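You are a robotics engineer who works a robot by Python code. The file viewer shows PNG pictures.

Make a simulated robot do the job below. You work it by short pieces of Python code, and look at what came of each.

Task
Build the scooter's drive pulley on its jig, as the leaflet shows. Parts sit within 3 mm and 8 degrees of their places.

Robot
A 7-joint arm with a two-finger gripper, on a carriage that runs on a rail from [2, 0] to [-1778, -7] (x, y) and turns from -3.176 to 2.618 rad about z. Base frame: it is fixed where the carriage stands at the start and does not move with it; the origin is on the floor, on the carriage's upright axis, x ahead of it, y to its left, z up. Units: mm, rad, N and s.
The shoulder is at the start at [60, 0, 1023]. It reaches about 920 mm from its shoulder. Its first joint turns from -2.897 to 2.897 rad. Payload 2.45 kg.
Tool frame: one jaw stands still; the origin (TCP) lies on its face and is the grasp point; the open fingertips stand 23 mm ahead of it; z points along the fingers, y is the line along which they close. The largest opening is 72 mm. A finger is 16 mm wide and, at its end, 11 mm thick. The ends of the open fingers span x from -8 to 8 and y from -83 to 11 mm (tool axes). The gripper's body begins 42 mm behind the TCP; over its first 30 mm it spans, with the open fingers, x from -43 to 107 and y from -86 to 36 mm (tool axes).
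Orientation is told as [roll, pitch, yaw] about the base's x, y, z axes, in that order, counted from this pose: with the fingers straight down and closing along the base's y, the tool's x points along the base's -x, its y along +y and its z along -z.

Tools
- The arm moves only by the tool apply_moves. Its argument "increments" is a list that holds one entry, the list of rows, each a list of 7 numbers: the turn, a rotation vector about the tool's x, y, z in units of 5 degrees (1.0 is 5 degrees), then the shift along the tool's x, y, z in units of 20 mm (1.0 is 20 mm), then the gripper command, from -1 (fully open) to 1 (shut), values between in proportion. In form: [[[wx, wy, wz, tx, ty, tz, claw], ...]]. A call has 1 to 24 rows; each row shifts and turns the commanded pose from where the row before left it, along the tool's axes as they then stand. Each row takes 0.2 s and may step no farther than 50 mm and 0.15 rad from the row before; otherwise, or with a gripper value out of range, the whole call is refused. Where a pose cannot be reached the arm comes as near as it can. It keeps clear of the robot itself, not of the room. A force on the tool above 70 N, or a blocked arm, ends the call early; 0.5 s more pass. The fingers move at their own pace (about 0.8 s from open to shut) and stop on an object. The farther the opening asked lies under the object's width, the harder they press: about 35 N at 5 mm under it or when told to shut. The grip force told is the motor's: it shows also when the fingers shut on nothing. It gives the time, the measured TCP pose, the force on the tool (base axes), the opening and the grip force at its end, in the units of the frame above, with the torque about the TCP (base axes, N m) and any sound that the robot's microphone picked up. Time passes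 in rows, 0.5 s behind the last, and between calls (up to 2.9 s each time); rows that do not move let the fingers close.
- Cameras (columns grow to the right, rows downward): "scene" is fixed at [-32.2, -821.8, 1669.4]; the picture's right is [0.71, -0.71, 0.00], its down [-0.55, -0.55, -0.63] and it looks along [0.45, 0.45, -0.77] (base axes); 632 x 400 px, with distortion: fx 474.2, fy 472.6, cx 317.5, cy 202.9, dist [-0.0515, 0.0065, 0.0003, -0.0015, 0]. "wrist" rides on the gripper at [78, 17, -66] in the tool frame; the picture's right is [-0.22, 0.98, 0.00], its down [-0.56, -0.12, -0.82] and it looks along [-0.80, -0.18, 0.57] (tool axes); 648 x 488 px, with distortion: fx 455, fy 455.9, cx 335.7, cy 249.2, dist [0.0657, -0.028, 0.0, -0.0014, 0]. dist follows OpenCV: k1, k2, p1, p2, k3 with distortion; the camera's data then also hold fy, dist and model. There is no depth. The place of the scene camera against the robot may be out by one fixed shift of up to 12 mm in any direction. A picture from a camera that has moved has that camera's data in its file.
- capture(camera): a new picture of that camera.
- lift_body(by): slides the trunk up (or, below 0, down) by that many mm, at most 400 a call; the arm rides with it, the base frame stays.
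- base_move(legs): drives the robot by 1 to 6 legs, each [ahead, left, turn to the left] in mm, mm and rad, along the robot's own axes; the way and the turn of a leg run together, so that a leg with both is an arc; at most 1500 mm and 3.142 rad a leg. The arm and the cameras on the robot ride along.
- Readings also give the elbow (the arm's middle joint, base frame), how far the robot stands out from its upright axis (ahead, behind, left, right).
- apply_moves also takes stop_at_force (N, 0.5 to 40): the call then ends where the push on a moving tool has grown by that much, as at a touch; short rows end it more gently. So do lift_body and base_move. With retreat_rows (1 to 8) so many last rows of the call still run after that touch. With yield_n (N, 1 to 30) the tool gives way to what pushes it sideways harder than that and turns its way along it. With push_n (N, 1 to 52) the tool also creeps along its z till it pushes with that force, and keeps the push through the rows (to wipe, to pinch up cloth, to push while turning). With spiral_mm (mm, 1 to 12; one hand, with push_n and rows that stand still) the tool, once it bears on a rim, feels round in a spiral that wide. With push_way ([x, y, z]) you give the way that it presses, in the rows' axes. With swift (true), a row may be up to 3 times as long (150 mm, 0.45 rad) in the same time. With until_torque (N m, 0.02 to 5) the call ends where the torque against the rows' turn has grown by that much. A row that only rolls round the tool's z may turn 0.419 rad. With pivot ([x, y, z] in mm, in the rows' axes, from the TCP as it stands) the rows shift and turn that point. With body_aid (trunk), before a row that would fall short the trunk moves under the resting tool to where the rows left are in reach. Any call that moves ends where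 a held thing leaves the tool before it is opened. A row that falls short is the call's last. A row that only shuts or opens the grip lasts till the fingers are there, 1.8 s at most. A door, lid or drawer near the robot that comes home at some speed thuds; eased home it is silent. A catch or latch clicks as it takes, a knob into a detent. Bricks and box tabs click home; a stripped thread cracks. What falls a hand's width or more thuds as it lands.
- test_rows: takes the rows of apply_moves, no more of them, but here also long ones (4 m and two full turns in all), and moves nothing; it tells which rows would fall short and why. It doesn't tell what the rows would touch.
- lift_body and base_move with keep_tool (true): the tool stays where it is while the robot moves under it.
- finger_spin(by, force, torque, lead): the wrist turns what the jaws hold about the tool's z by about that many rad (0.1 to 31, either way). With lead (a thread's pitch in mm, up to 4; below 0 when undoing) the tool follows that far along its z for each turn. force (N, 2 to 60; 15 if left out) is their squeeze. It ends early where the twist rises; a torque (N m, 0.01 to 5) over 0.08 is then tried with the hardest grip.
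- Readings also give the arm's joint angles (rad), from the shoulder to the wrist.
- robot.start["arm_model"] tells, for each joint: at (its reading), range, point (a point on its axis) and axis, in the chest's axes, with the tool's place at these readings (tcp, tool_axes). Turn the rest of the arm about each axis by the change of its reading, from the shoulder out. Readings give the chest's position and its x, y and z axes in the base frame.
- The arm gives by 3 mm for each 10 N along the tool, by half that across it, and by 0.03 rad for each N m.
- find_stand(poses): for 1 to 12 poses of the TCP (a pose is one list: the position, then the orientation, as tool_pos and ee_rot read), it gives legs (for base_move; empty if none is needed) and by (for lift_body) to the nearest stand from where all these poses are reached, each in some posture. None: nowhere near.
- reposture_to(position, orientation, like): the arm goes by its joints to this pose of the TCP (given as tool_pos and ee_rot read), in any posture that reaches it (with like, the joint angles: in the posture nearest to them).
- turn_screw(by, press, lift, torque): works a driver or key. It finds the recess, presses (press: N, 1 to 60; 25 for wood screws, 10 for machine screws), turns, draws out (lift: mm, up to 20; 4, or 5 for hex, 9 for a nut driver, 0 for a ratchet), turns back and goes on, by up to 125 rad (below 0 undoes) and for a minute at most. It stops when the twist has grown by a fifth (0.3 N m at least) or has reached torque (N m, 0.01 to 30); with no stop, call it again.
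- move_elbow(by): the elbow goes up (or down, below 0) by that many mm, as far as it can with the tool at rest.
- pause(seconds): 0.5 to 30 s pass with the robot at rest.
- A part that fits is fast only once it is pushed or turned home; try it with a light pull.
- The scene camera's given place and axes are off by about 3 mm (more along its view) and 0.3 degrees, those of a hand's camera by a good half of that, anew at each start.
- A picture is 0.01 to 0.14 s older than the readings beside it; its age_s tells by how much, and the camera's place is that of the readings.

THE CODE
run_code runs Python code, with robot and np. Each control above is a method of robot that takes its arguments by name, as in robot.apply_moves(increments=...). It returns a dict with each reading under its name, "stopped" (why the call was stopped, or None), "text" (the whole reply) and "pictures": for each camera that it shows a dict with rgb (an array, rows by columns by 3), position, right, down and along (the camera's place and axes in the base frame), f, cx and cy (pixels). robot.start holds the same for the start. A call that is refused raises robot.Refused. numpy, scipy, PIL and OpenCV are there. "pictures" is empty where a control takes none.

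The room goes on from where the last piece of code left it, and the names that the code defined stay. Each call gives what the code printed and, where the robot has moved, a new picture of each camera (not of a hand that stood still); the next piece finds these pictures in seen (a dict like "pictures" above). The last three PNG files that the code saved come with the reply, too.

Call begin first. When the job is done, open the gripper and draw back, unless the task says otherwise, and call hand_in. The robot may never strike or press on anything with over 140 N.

Request:
begin()

```text
The code runs in /workdir/runs/start0.
clock: 0.0
tool_pos: [71.7, -410.5, 1149.3]
ee_rot: [-0.001, 0.001, 0.0]
wrist_force: [0.4, 1.0, 0.2]
moment: [0.01, 0.0, -0.01]
gripper_width: 72.0
grasp_force: 0.0
joint angles: [1.206, 0.155, -0.38, 1.817, -0.337, 1.398, -2.004]
elbow: [81.6, -95.7, 1417.6]
trunk travel left (down, up): [-506.0, 84.0]
robot x, y, heading: [-2.0, 1.1, -0.0]
stands out: [218.0, 1988.0, 218.0, 497.0]
chest position: [-0.3, -0.2, 1023.5]
chest axes: [[1.0, 0.0, 0.0], [0.0, 1.0, 0.0], [0.0, 0.0, 1.0]]
at 0 s; pictures: scene, wrist
```

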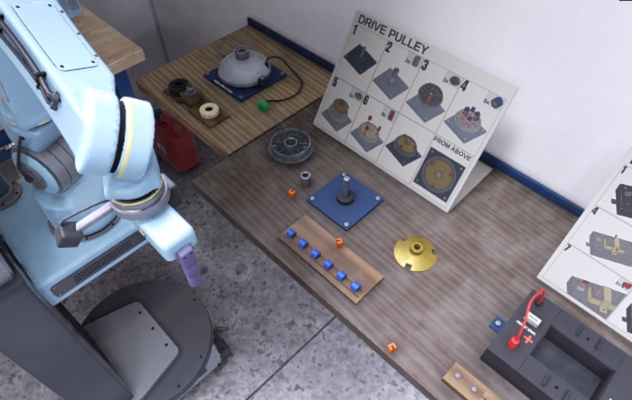

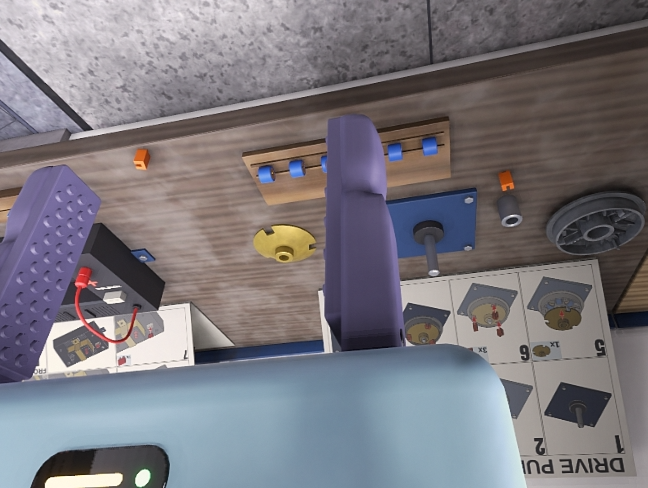

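```python
import numpy as np, cv2, json
from PIL import Image
s=robot.start
for k,v in s.items():
    if k=='pictures':
        for c,p in v.items():
            print(c,{a:(b if a!='rgb' else b.shape) for a,b in p.items()})
    else: print(k,v)
im=s['pictures']['scene']['rgb']
Image.fromarray(im[0:220,300:540]).resize((1200,1100),Image.LANCZOS).save('a.png')
Image.fromarray(im[110:380,240:480]).resize((1200,1350),Image.LANCZOS).save('b.png')
```

```text
stopped None
text clock: 0.0
tool_pos: [71.7, -410.5, 1149.3]
ee_rot: [-0.001, 0.001, 0.0]
wrist_force: [0.4, 1.0, 0.2]
moment: [0.01, 0.0, -0.01]
gripper_width: 72.0
grasp_force: 0.0
joint angles: [1.206, 0.155, -0.38, 1.817, -0.337, 1.398, -2.004]
elbow: [81.6, -95.7, 1417.6]
trunk travel left (down, up): [-506.0, 84.0]
robot x, y, heading: [-2.0, 1.1, -0.0]
stands out: [218.0, 1988.0, 218.0, 497.0]
chest position: [-0.3, -0.2, 1023.5]
chest axes: [[1.0, 0.0, 0.0], [0.0, 1.0, 0.0], [0.0, 0.0, 1.0]]
clock 0.0
tool_pos [71.7, -410.5, 1149.3]
ee_rot [-0.001, 0.001, 0.0]
wrist_force [0.4, 1.0, 0.2]
moment [0.01, 0.0, -0.01]
gripper_width 72.0
grasp_force 0.0
joint angles [1.206, 0.155, -0.38, 1.817, -0.337, 1.398, -2.004]
elbow [81.6, -95.7, 1417.6]
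trunk travel left (down, up) [-506.0, 84.0]
robot x, y, heading [-2.0, 1.1, -0.0]
stands out [218.0, 1988.0, 218.0, 497.0]
chest position [-0.3, -0.2, 1023.5]
chest axes [[1.0, 0.0, 0.0], [0.0, 1.0, 0.0], [0.0, 0.0, 1.0]]
scene {'position': array([ -32.2, -821.8, 1669.4]), 'right': array([ 0.7076, -0.7066,  0.    ]), 'down': array([-0.5461, -0.5469, -0.6346]), 'along': array([ 0.4484,  0.4491, -0.7728]), 'f': 474.2, 'cx': 317.5, 'cy': 202.9, 'fy': 472.6, 'dist': array([-0.0515,  0.0065,  0.0003, -0.0015,  0.    ]), 'model': 'radial', 'age_s': 0.032, 'rgb': (400, 632, 3)}
wrist {'position': array([  -4.7, -393.7, 1215.1]), 'right': array([ 2.186e-01,  9.758e-01, -4.000e-04]), 'down': array([ 0.5595, -0.1251,  0.8193]), 'along': array([ 0.7995, -0.1794, -0.5733]), 'f': 455.0, 'cx': 335.7, 'cy': 249.2, 'fy': 455.9, 'dist': array([ 0.0657, -0.028 ,  0.    , -0.0014,  0.    ]), 'model': 'radial', 'age_s': 0.044, 'rgb': (488, 648, 3)}
arm_model {'at': [1.20585, 0.15464, -0.38048, 1.81636, -0.33615, 1.39818, -2.00364], 'range': [[-2.86234, 2.86234], [-1.46608, 2.05949], [-2.56563, 2.56563], [0.03491, 2.56563], [-2.86234, 2.86234], [-2.86234, 2.86234], [-3.00197, 3.00197]], 'point': [[60.0, 0.0, -168.4], [60.0, 0.0, 0.0], [66.7, -17.5, 120.3], [81.6, -96.3, 395.6], [80.1, -206.8, 391.6], [73.0, -410.6, 308.1], [73.0, -410.6, 238.1]], 'axis': [[0.0, 0.0, -1.0], [0.9342, 0.3569, 0.0], [0.055, -0.1439, 0.9881], [0.9983, -0.0114, -0.0572], [-0.0323, -0.9249, -0.3789], [0.786, -0.3633, -0.5001], [0.0001, 0.0, -1.0]], 'slides': [False, False, False, False, False, False, False], 'tcp': [73.0, -410.6, 126.5], 'tool_axes': [[-1.0, 0.0001, -0.0001], [0.0001, 1.0, 0.0], [0.0001, 0.0, -1.0]]}
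at 0 s; pictures: a.png, b.png
```

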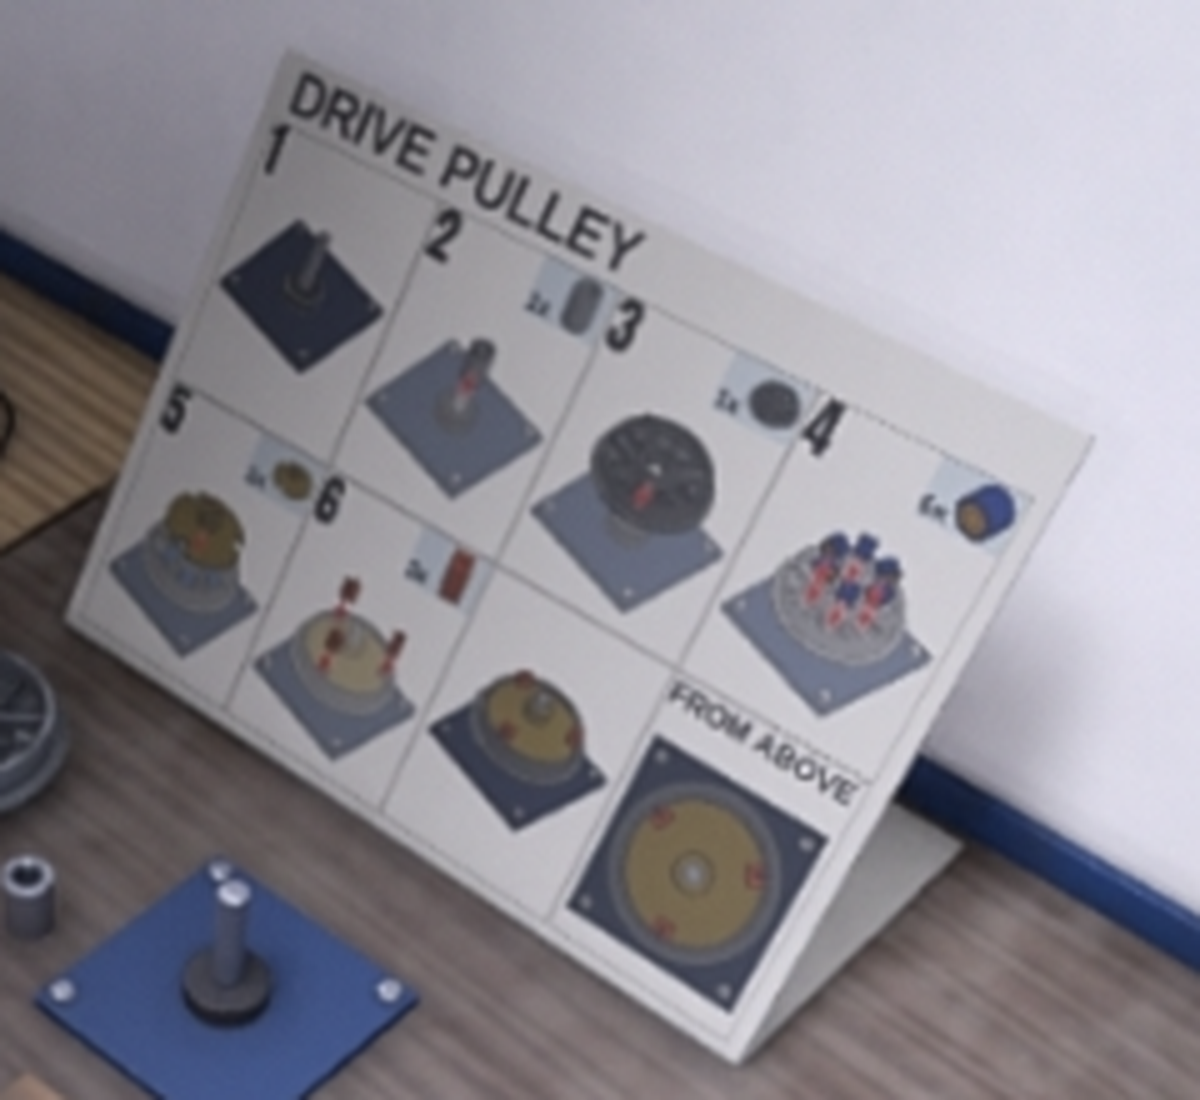

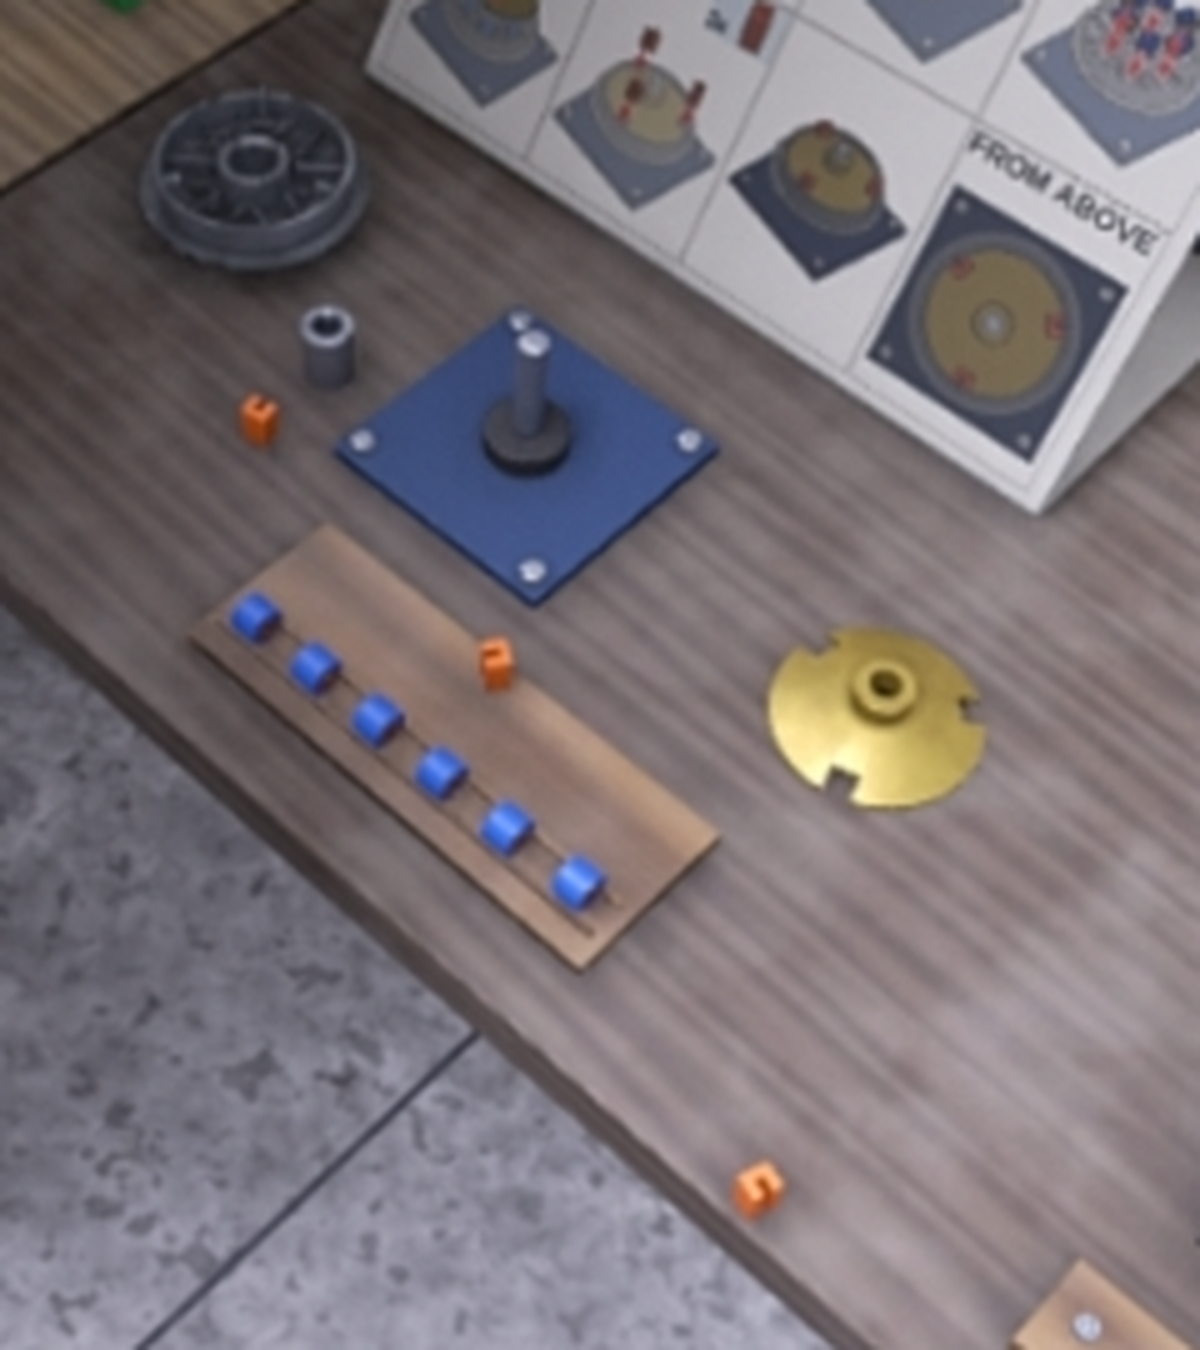

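```python
from scipy.spatial.transform import Rotation as Rot
def Kof(p): return np.array([[p['f'],0,p['cx']],[0,p['fy'],p['cy']],[0,0,1.]])
def Rc(p): return np.array([p['right'],p['down'],p['along']],float)
def ray(p,uv):
    n=cv2.undistortPoints(np.array([[uv]],float),Kof(p),np.array(p['dist'],float))[0,0]
    d=Rc(p).T@np.array([n[0],n[1],1]); return np.array(p['position'],float),d/np.linalg.norm(d)
def proj(p,X):
    X=np.atleast_2d(np.array(X,float)); c=(X-np.array(p['position']))@Rc(p).T
    uv,_=cv2.projectPoints(c,np.zeros(3),np.zeros(3),Kof(p),np.array(p['dist'],float)); return uv[:,0]
def onz(p,uv,z):
    o,d=ray(p,uv); return o+d*(z-o[2])/d[2]
def tri(*obs):
    A=np.zeros((3,3));b=np.zeros(3);rs=[]
    for p,uv in obs:
        o,d=ray(p,uv);M=np.eye(3)-np.outer(d,d);A+=M;b+=M@o;rs.append((o,M))
    X=np.linalg.solve(A,b); return X,[round(float(np.linalg.norm(M@(X-o))),2) for o,M in rs]
def crop(p,x0,y0,x1,y1,s,name):
    im=p['rgb'] if isinstance(p,dict) else p
    Image.fromarray(im[y0:y1,x0:x1]).resize((int((x1-x0)*s),int((y1-y0)*s)),Image.BICUBIC).save(name)
np.set_printoptions(precision=2,suppress=True)
S0=s['pictures']['scene'];W0=s['pictures']['wrist']
for n,a,b in [('posttop',(346.3,178),(433,272)),('bush top',(305,174.5),(511.5,220)),('pulley',(290,141.5),(599,232)),('ramp',(416.5,246),(284,257)),('slider far',(391.5,347),(141,159)),('slider near',(291.5,193),(506,180)),('roller1',(290.6,233),(430,146)),('roller6',(355.3,286),(265,174)),('screw',(312,197.5),(468,200)),('screw2',(343.5,173.6),(467,249)),('leaf',(447,212),(320,290)),('board',(356,303.5),(242,153)),('board2',(277.5,237),(449,117))]:
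    print(n,*tri((S0,a),(W0,b)))
crop(W0,400,100,648,330,5,'a.png')
```

```text
posttop [ 498.87 -378.74  910.99] [3.03, 3.03]
bush top [ 470.92 -278.24  866.85] [2.94, 2.94]
pulley [ 525.66 -168.51  862.32] [2.29, 2.29]
ramp [ 498.23 -579.    859.2 ] [2.73, 2.73]
slider far [ 298.68 -678.16  846.86] [2.46, 2.46]
slider near [ 422.01 -283.76  845.3 ] [3.47, 3.47]
roller1 [ 340.23 -368.42  854.13] [2.35, 2.35]
roller6 [ 341.55 -550.72  854.79] [2.76, 2.76]
screw [ 444.93 -326.9   847.38] [2.77, 2.77]
screw2 [ 548.85 -327.29  848.82] [2.39, 2.39]
leaf [ 637.48 -563.39  835.38] [1.79, 1.79]
board [ 321.65 -571.82  837.65] [2.92, 2.92]
board2 [ 321.1  -346.68  837.23] [2.13, 2.13]
at 0 s; pictures: a.png
```

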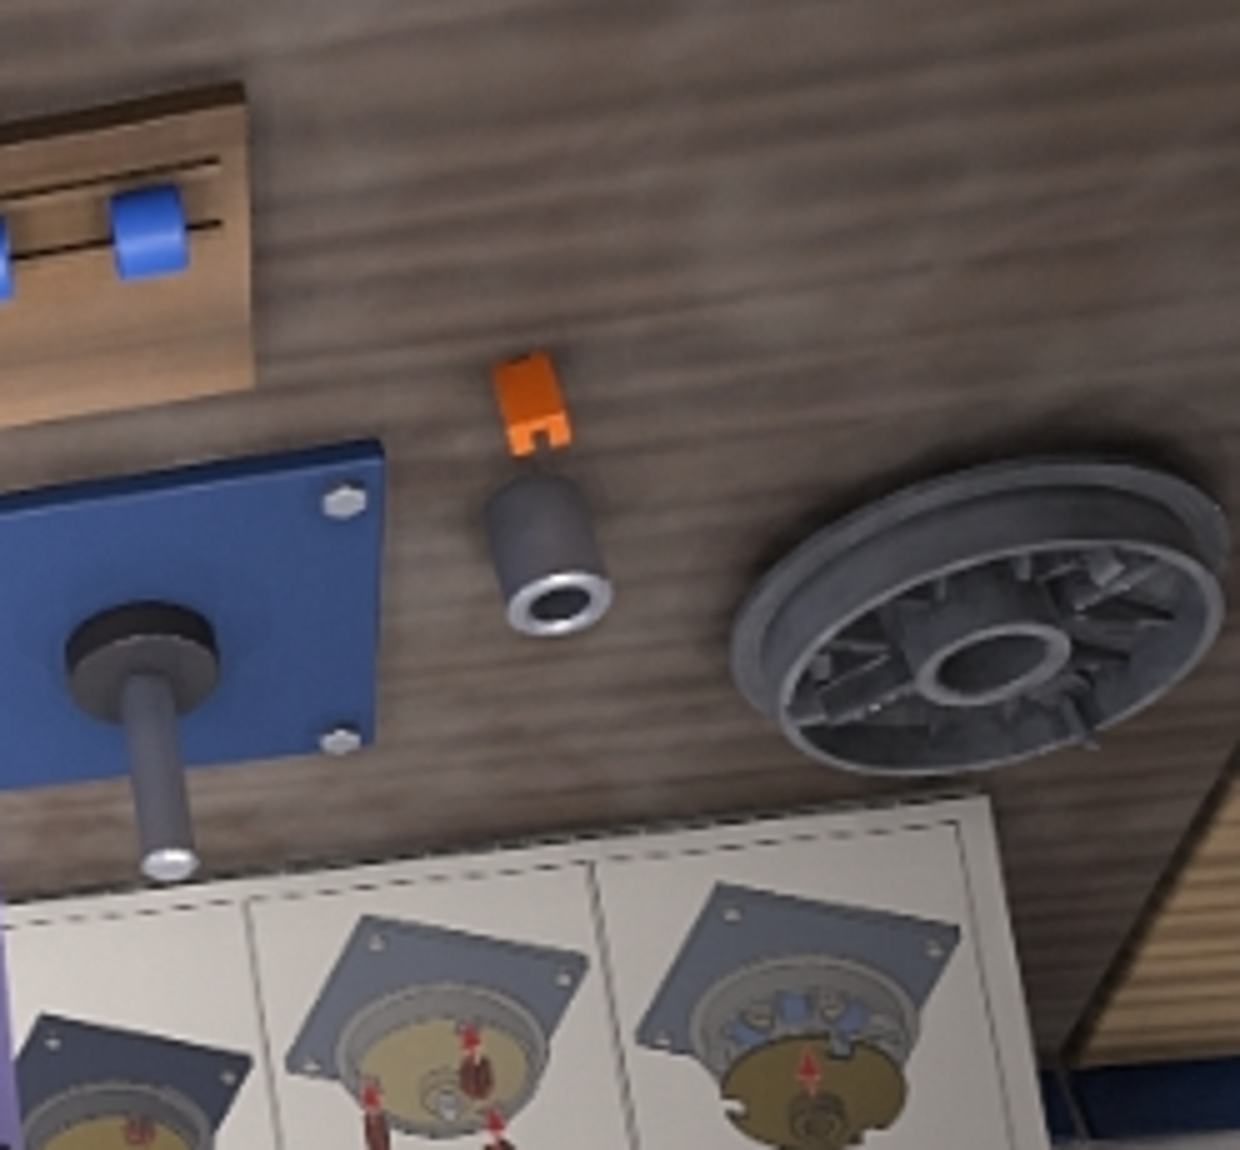

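```python
R0=np.diag([-1.,1,-1])
def Rof(e): return Rot.from_euler('xyz',e).as_matrix()@R0
def eof(R): return Rot.from_matrix(R@R0).as_euler('xyz')
def RY(yaw=0,pitch=0,roll=0):
    # degrees; pitch/roll about the yawed axes
    return Rof(np.radians([roll,pitch,yaw]))
st={'r':robot.start,'claw':-1.0}
def cur(): r=st['r']; return np.array(r['tool_pos'],float),Rof(r['ee_rot'])
def show(r):
    print('t',r.get('clock'),'pos',r['tool_pos'],'rot',np.round(np.degrees(r['ee_rot']),1),'F',r['wrist_force'],'M',r['moment'],'w',r['gripper_width'],'g',r['grasp_force'],'stop',r['stopped'],'q',np.round(r['joint angles'],2))
    known=('clock','tool_pos','ee_rot','wrist_force','moment','gripper_width','grasp_force','joint angles','elbow','trunk travel','robot x','stands out','chest')
    for l in r['text'].split('\n'):
        if l.strip() and not l.startswith(known): print('   >>',l)
def mkrows(p0,Ra,p1,Rb,claw,step=40,astep=0.13,n=None):
    rv=Rot.from_matrix(Ra.T@Rb).as_rotvec(); d=np.array(p1,float)-p0
    if n is None: n=max(1,int(np.ceil(np.linalg.norm(d)/step)),int(np.ceil(np.linalg.norm(rv)/astep)))
    rows=[];R=Ra.copy();dR=Rot.from_rotvec(rv/n).as_matrix()
    for i in range(n):
        rows.append([float(x) for x in list(rv/n/np.radians(5))+list(R.T@(d/n)/20)+[claw]]);R=R@dR
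    return rows
def run(rows,v=True,**kw):
    for i in range(0,len(rows),24):
        r=robot.apply_moves(increments=[rows[i:i+24]],**kw); st['r']=r
        if r['stopped']: break
    if v or r['stopped']: show(r)
    return r
def go(p=None,R=None,claw=None,step=40,astep=0.13,v=True,**kw):
    p0,Ra=cur()
    if claw is not None: st['claw']=claw
    return run(mkrows(p0,Ra,p0 if p is None else p,Ra if R is None else R,st['claw'],step,astep),v=v,**kw)
def test(p,R):
    p0,Ra=cur(); r=robot.test_rows(increments=[mkrows(p0,Ra,p,R,st['claw'],n=12)]); print(r['text'])
def cap(c='wrist'):
    r=robot.capture(camera=c); return r['pictures'][c]
test([400,-400,1150],RY(0))
r=go([400,-400,1150],RY(0))
print(r.keys(), r['pictures'].keys())
```

```text
every row is in reach
t 2.3 pos [399.4, -399.1, 1151.0] rot [-0.1  0.2  0. ] F [-0.3, 0.5, -0.3] M [0.03, -0.01, 0.02] w 72.0 g 0.0 stop None q [ 0.75  0.43 -0.18  1.4  -0.39  1.57 -1.39]
   >> joints allow a turn about the tool's z of: [5.934, -1.745]
dict_keys(['stopped', 'text', 'clock', 'tool_pos', 'ee_rot', 'wrist_force', 'moment', 'gripper_width', 'grasp_force', 'joint angles', 'elbow', "joints allow a turn about the tool's z of", 'trunk travel left (down, up)', 'robot x, y, heading', 'stands out', 'chest position', 'chest axes', 'pictures']) dict_keys([])
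at 2 s; pictures: scene, wrist
```

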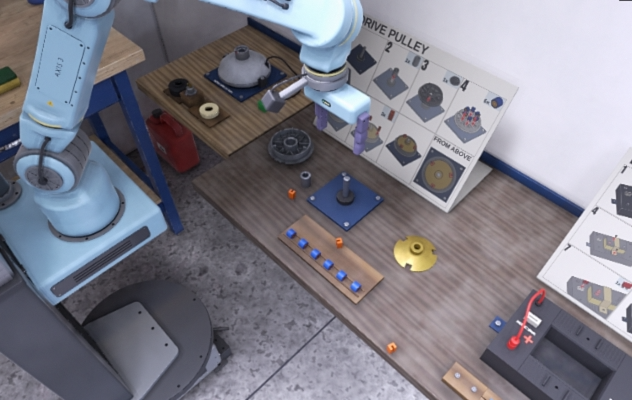

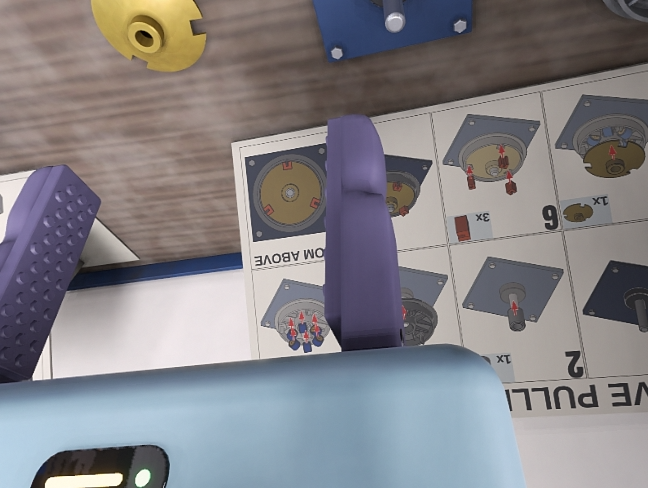

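```python
W1=seen['wrist']
o,d=ray(S0,(519,87)); print(o+d*(-563-o[1])/d[1])
print(tri((W0,(320,290)),(W1,(231,143))))
print(tri((W0,(433,272)),(W1,(395,22))))
def rot180(p,name,s=2): Image.fromarray(p['rgb'][::-1,::-1]).resize((648*s,488*s),Image.BICUBIC).save(name)
go([510,-400,1200],RY(0,-10)); L1=cap(); rot180(L1,'a.png')
```

```text
[ 788.63 -563.   1101.86]
(array([ 629.11, -562.6 ,  838.79]), [0.14, 0.14])
(array([ 495.97, -378.26,  910.  ]), [2.51, 2.51])
t 3.6 pos [509.6, -399.6, 1201.2] rot [  0.1 -10.2   0.1] F [0.2, 0.2, -0.8] M [-0.02, 0.0, -0.03] w 72.0 g 0.1 stop None q [ 0.7   0.58 -0.12  0.99 -0.34  1.74 -1.35]
   >> joints allow a turn about the tool's z of: [5.585, -1.92]
at 4 s; pictures: scene, wrist, a.png
```

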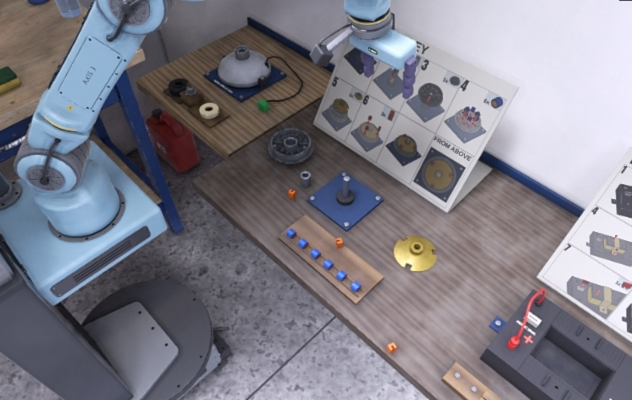

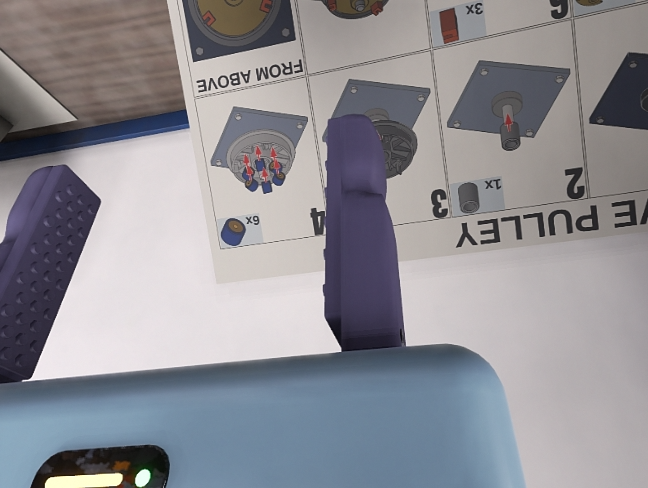

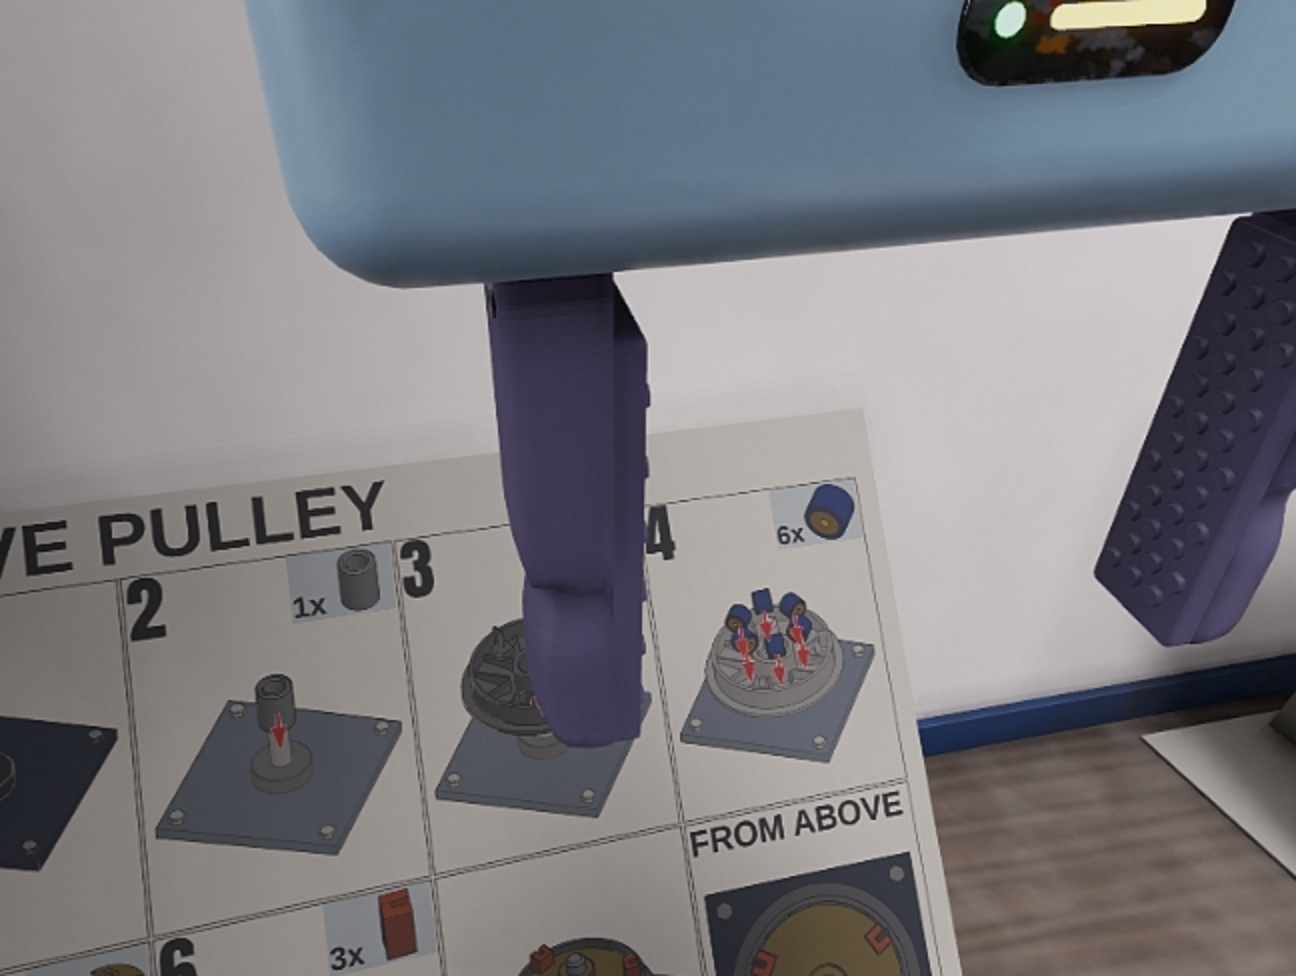

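```python
def rectify(p,O,ex,ey,w,h,s):
    xs,ys=np.meshgrid(np.arange(int(w*s))/s,np.arange(int(h*s))/s)
    X=np.array(O,float)+xs[...,None]*np.array(ex)+ys[...,None]*np.array(ey)
    c=(X.reshape(-1,3)-np.array(p['position']))@Rc(p).T
    x=c[:,0]/c[:,2];y=c[:,1]/c[:,2];k1,k2,p1,p2,k3=p['dist'];r2=x*x+y*y;f=1+k1*r2+k2*r2*r2
    u=(x*f+2*p1*x*y+p2*(r2+2*x*x))*p['f']+p['cx'];v=(y*f+p1*(r2+2*y*y)+2*p2*x*y)*p['fy']+p['cy']
    bad=(c[:,2]<1)|(r2>1.6);u[bad]=-10
    return cv2.remap(p['rgb'],u.reshape(xs.shape).astype('f4'),v.reshape(xs.shape).astype('f4'),cv2.INTER_CUBIC)
up=np.array([159,0,264.]);up/=np.linalg.norm(up)
def leaf(p,y0,h0,w,h,s=7):
    return rectify(p,np.array([630,y0,838.])+up*h0,[0,-1,0],-up,w,h,s)
def gam(im,g=0.7): return (255*(im/255.)**g).astype('u1')
go([640,-440,1070],RY(0),v=False); La=cap()
go([640,-340,1070],RY(0),v=False); Lb=cap()
Image.fromarray(gam(np.hstack([leaf(Lb,-360,270,105,135),leaf(La,-460,270,105,135)]))).save('a.png')
go([570,-340,1040],RY(0),v=False)
go([570,-440,990],RY(0,5),v=True); Lc=cap()
go([570,-340,990],RY(0,5),v=False); Ld=cap()
Image.fromarray(gam(np.hstack([leaf(Ld,-360,140,105,135),leaf(Lc,-460,140,105,135)]))).save('b.png')
go([570,-240,990],RY(0,5),v=False); Le=cap()
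go([570,-140,990],RY(0,5),v=True); Lf=cap()
Image.fromarray(gam(np.hstack([leaf(Lf,-160,140,105,135),leaf(Le,-260,140,105,135)]))).save('c.png')
```

```text
t 8.0 pos [571.6, -442.0, 990.3] rot [-0.1  4.9  0.2] F [0.8, -0.3, 0.8] M [-0.03, -0.01, -0.01] w 72.0 g 0.0 stop None q [ 0.64  1.01 -0.16  0.79 -0.43  1.69 -1.26]
   >> joints allow a turn about the tool's z of: [5.411, -1.92]
t 11.0 pos [570.9, -139.9, 991.6] rot [0.1 4.8 0. ] F [0.0, 0.6, 0.4] M [-0.03, 0.01, -0.03] w 72.0 g 0.1 stop None q [ 0.18  0.61 -0.12  1.61 -0.27  1.19 -0.64]
   >> joints allow a turn about the tool's z of: [5.411, -2.793]
at 11 s; pictures: scene, wrist, a.png, b.png, c.png
```

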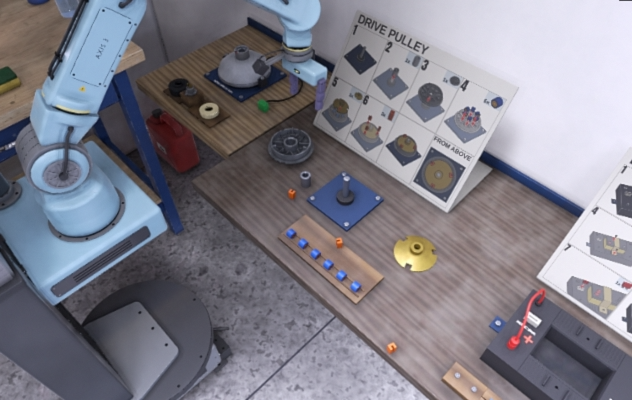

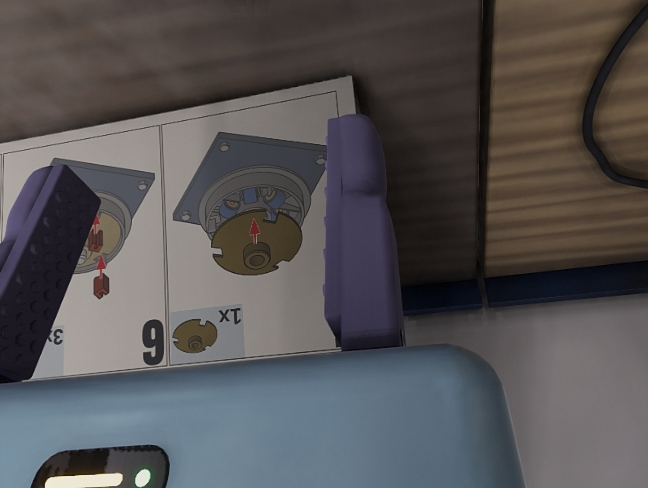

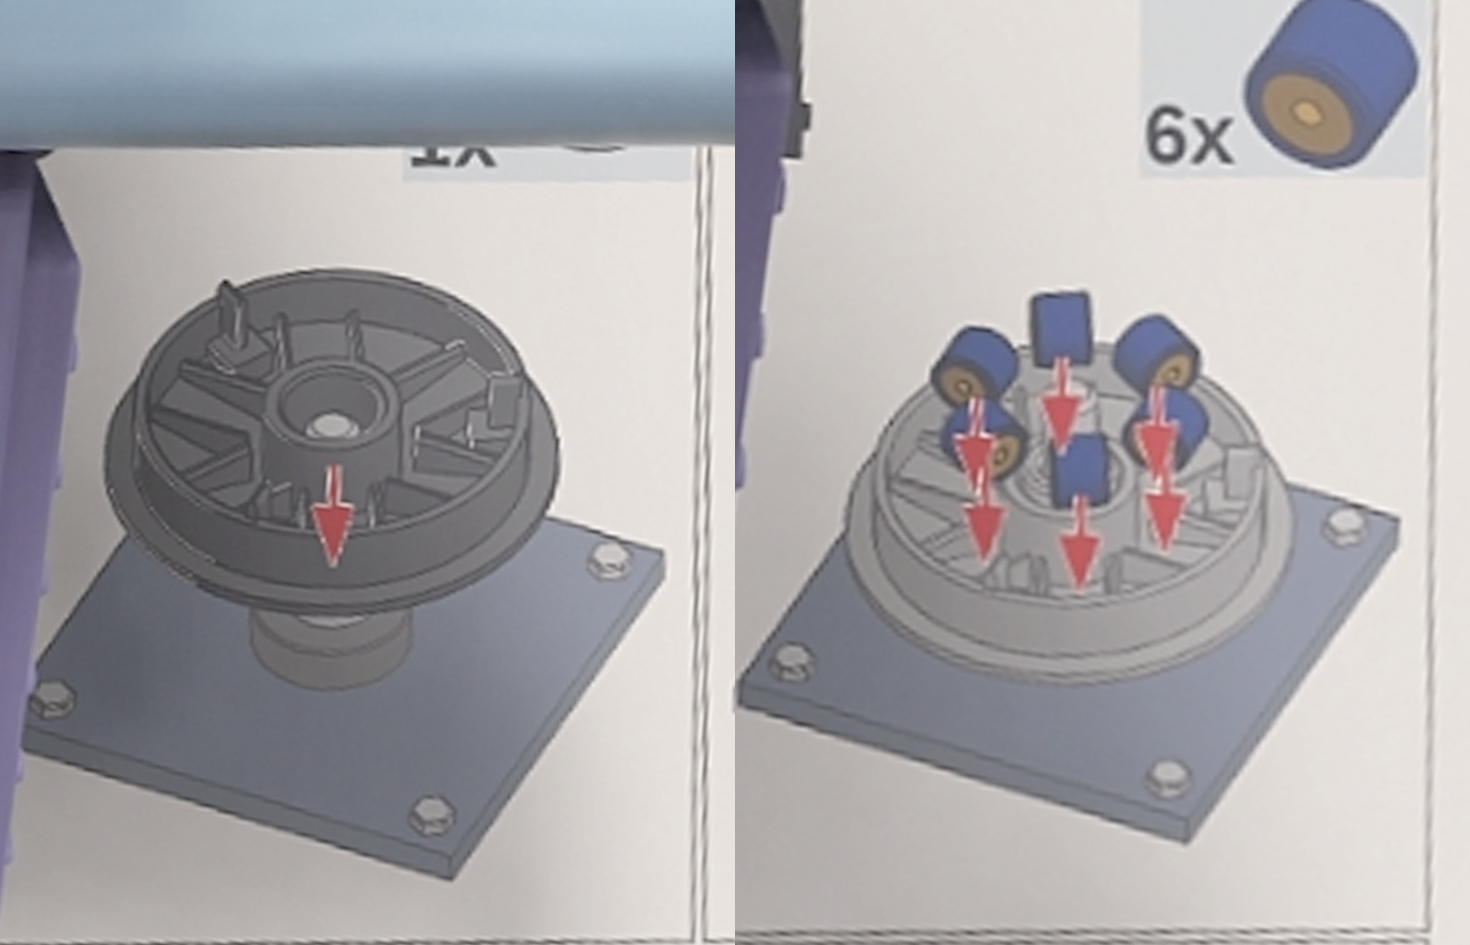

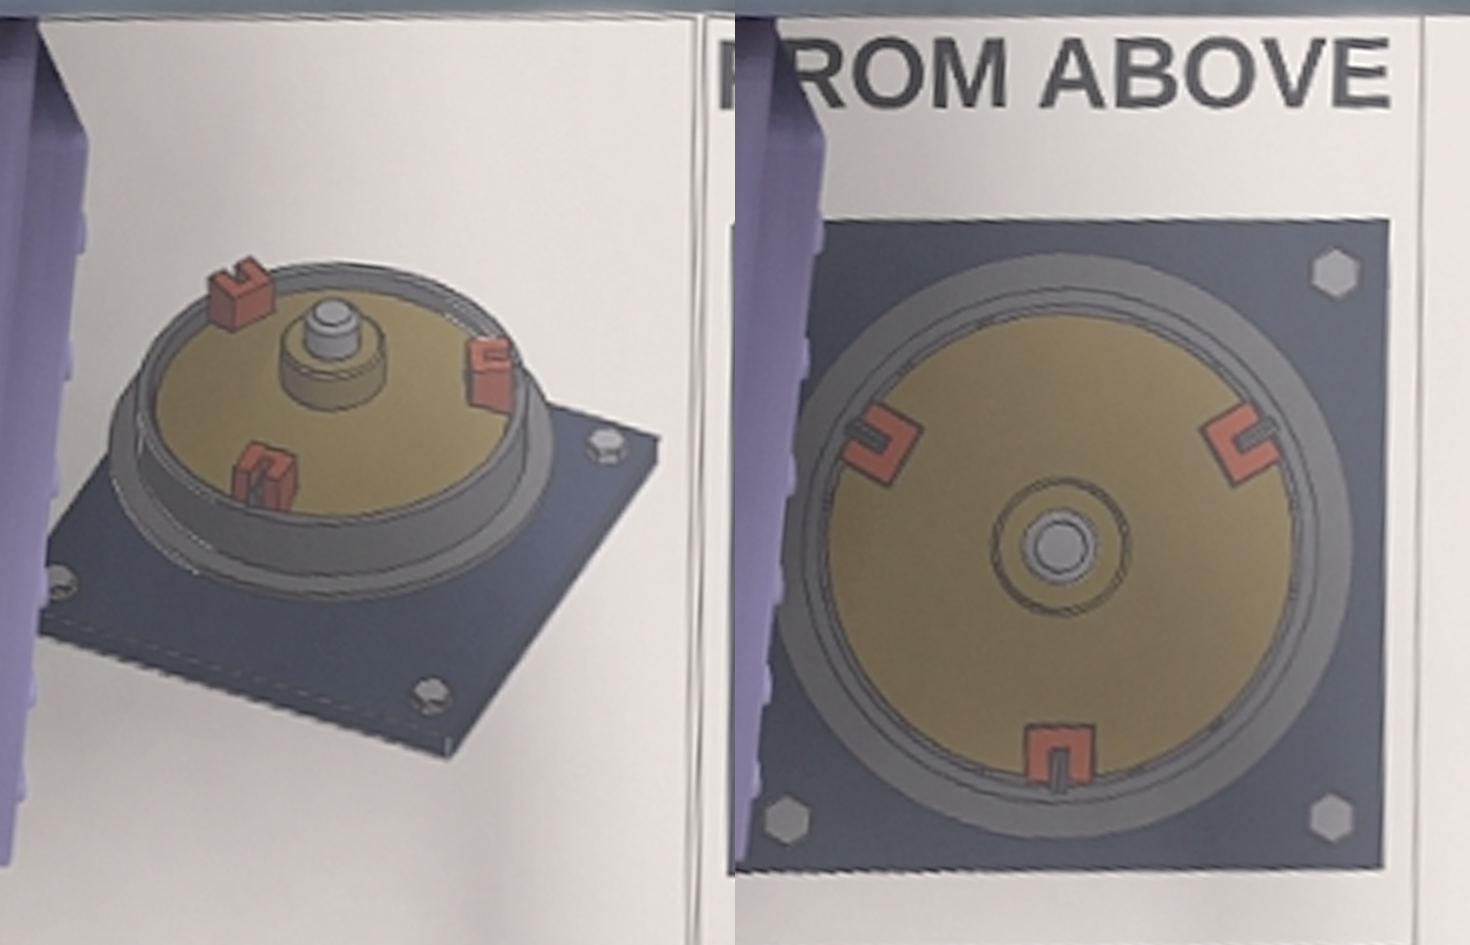

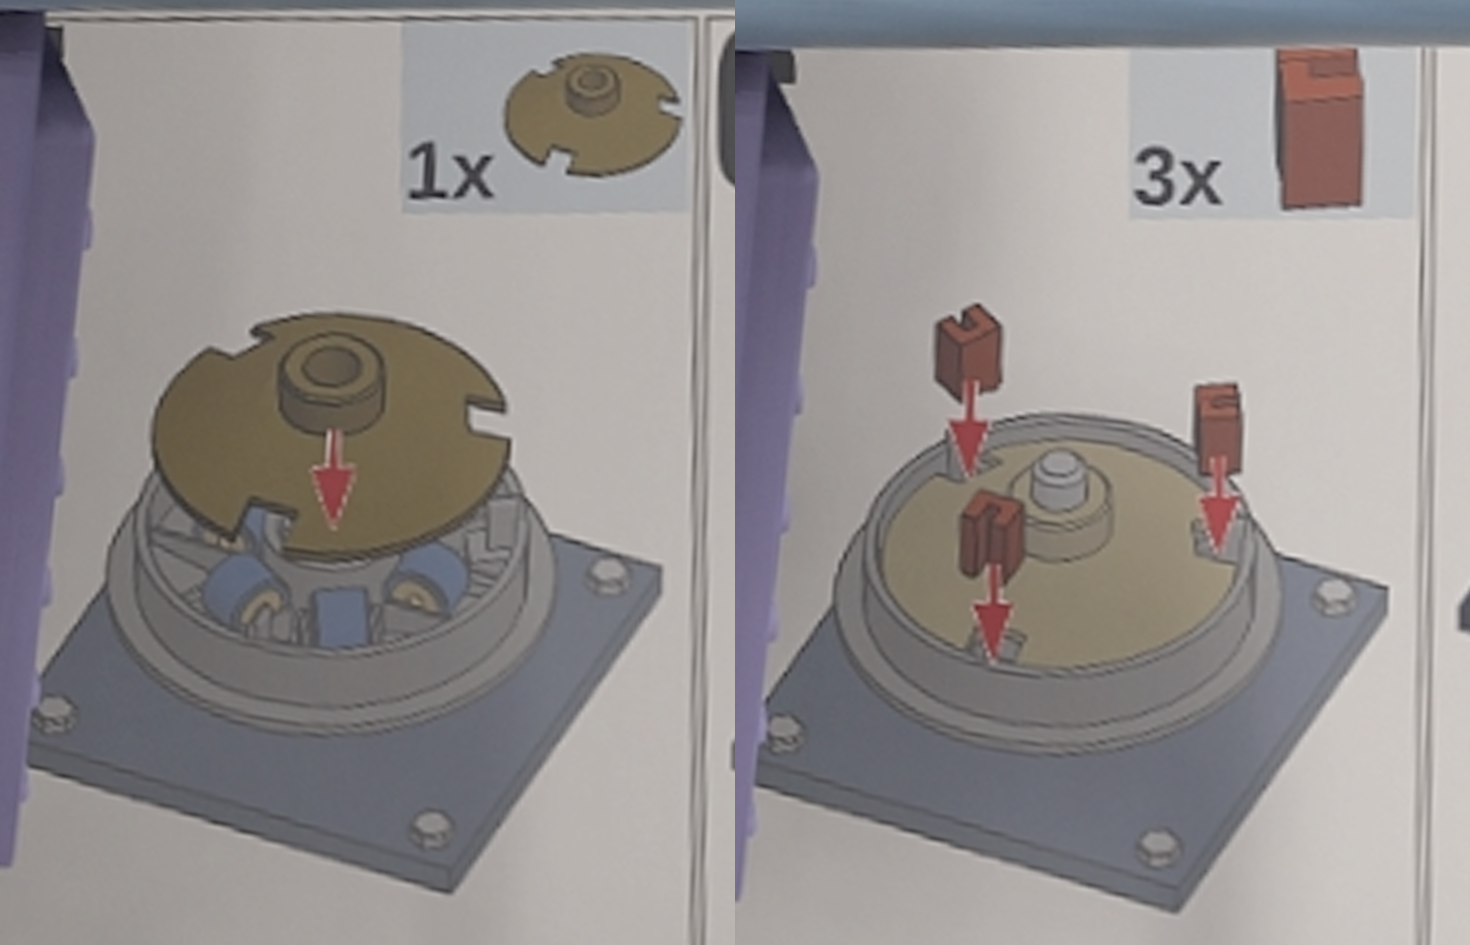

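```python
def cap(c='wrist'):
    r=robot.capture(camera=c); p=r['pictures'][c]
    rr=r if 'tool_pos' in r else st['r']
    p['tp']=np.array(rr['tool_pos'],float);p['tR']=Rof(rr['ee_rot']);p['w']=rr['gripper_width'];p['q']=rr['joint angles']
    return p
r=robot.capture(camera='wrist');print(r['text'])
p=cap(); 
Rtc=p['tR'].T@Rc(p).T; ttc=p['tR'].T@(p['position']-p['tp']); print(Rtc.T,ttc)
def lookpose(X,R,dist,uv=(210,150)):
    d=np.array([(uv[0]-335.7)/455,(uv[1]-249.2)/455.9,1]);d/=np.linalg.norm(d)
    return np.array(X,float)-R@(ttc+Rtc@d*dist)
PUL=np.array([523,-168,860.])
for yaw,pit in [(0,25),(0,40),(-90,30),(90,30),(-180,40)]:
    R=RY(yaw,pit);P=lookpose(PUL,R,220);print(yaw,pit,P,P-R[:,2]*181);test(P,R)
```

```text
taken
[[-0.22  0.98  0.  ]
 [-0.56 -0.12 -0.82]
 [-0.8  -0.18  0.57]] [ 77.57  17.87 -65.5 ]
0 25 [515.71 -98.34 963.42] [ 592.2   -98.34 1127.46]
every row is in reach
0 40 [542.72 -98.34 961.78] [ 659.07  -98.34 1100.44]
every row is in reach
-90 30 [ 592.66 -169.75  963.66] [ 592.66 -260.25 1120.41]
every row is in reach
90 30 [ 453.34 -166.25  963.66] [ 453.34  -75.75 1120.41]
every row is in reach
-180 40 [ 503.28 -237.66  961.78] [ 386.93 -237.66 1100.44]
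every row is in reach
at 11 s; pictures: scene, wrist
```

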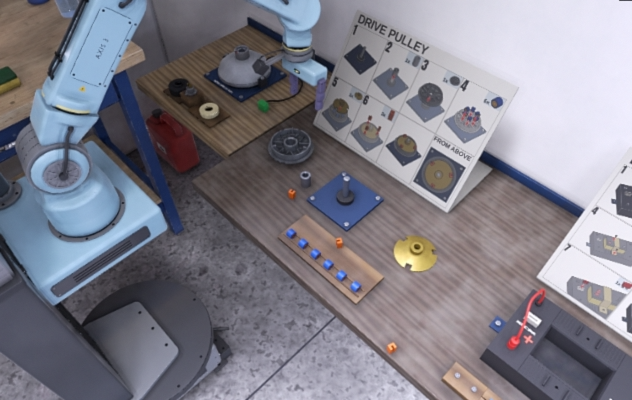

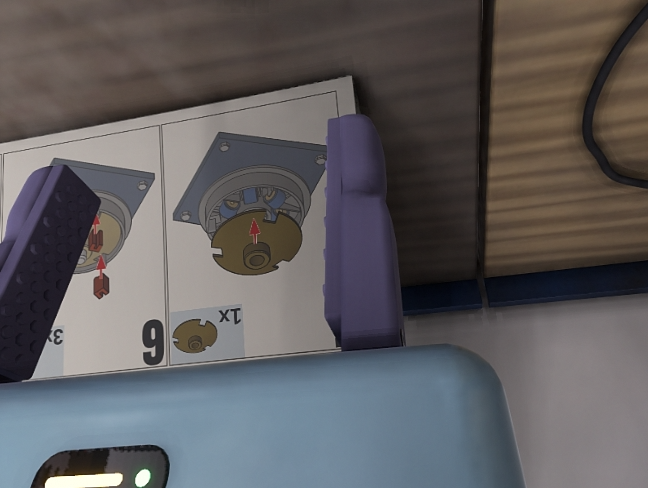

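```python
V={}
def view(name,X,yaw,pit,dist=220,uv=(210,150),v=False):
    R=RY(yaw,pit);P=lookpose(X,R,dist,uv); r=go(P,R,v=v); p=cap();V[name]=p
    print(name,'err',p['tp']-P,'ttc',p['tR'].T@(p['position']-p['tp']),np.degrees(Rot.from_matrix(Rtc.T@p['tR'].T@Rc(p).T).as_rotvec()),'q',np.round(p['q'],2))
    return p
def top(p,c,z,w,s): # top-down rectified: picture up = +x, picture left = +y
    return rectify(p,[c[0]+w/2,c[1]+w/2,z],[0,-1,0],[-1,0,0],w,w,s)
def save(im,n): Image.fromarray(im).save(n)
a=view('p0',PUL,0,38,225)
b=view('p1',PUL,-70,30,225)
save(gam(np.hstack([top(a,PUL,860,130,6),top(b,PUL,860,130,6)]),0.6),'a.png')
save(a['rgb'],'b.png')
```

```text
p0 err [0.05 0.95 1.9 ] ttc [ 77.6   19.28 -65.21] [0.03 0.06 0.12] q [ 0.07  0.8  -0.15  1.42 -0.63  1.91 -0.82]
p1 err [-0.97 -1.56  0.21] ttc [ 78.85  18.18 -65.18] [-0.07 -0.   -0.05] q [ 0.18  0.83 -0.38  1.37  0.08  1.75 -0.04]
at 15 s; pictures: scene, wrist, a.png, b.png
```

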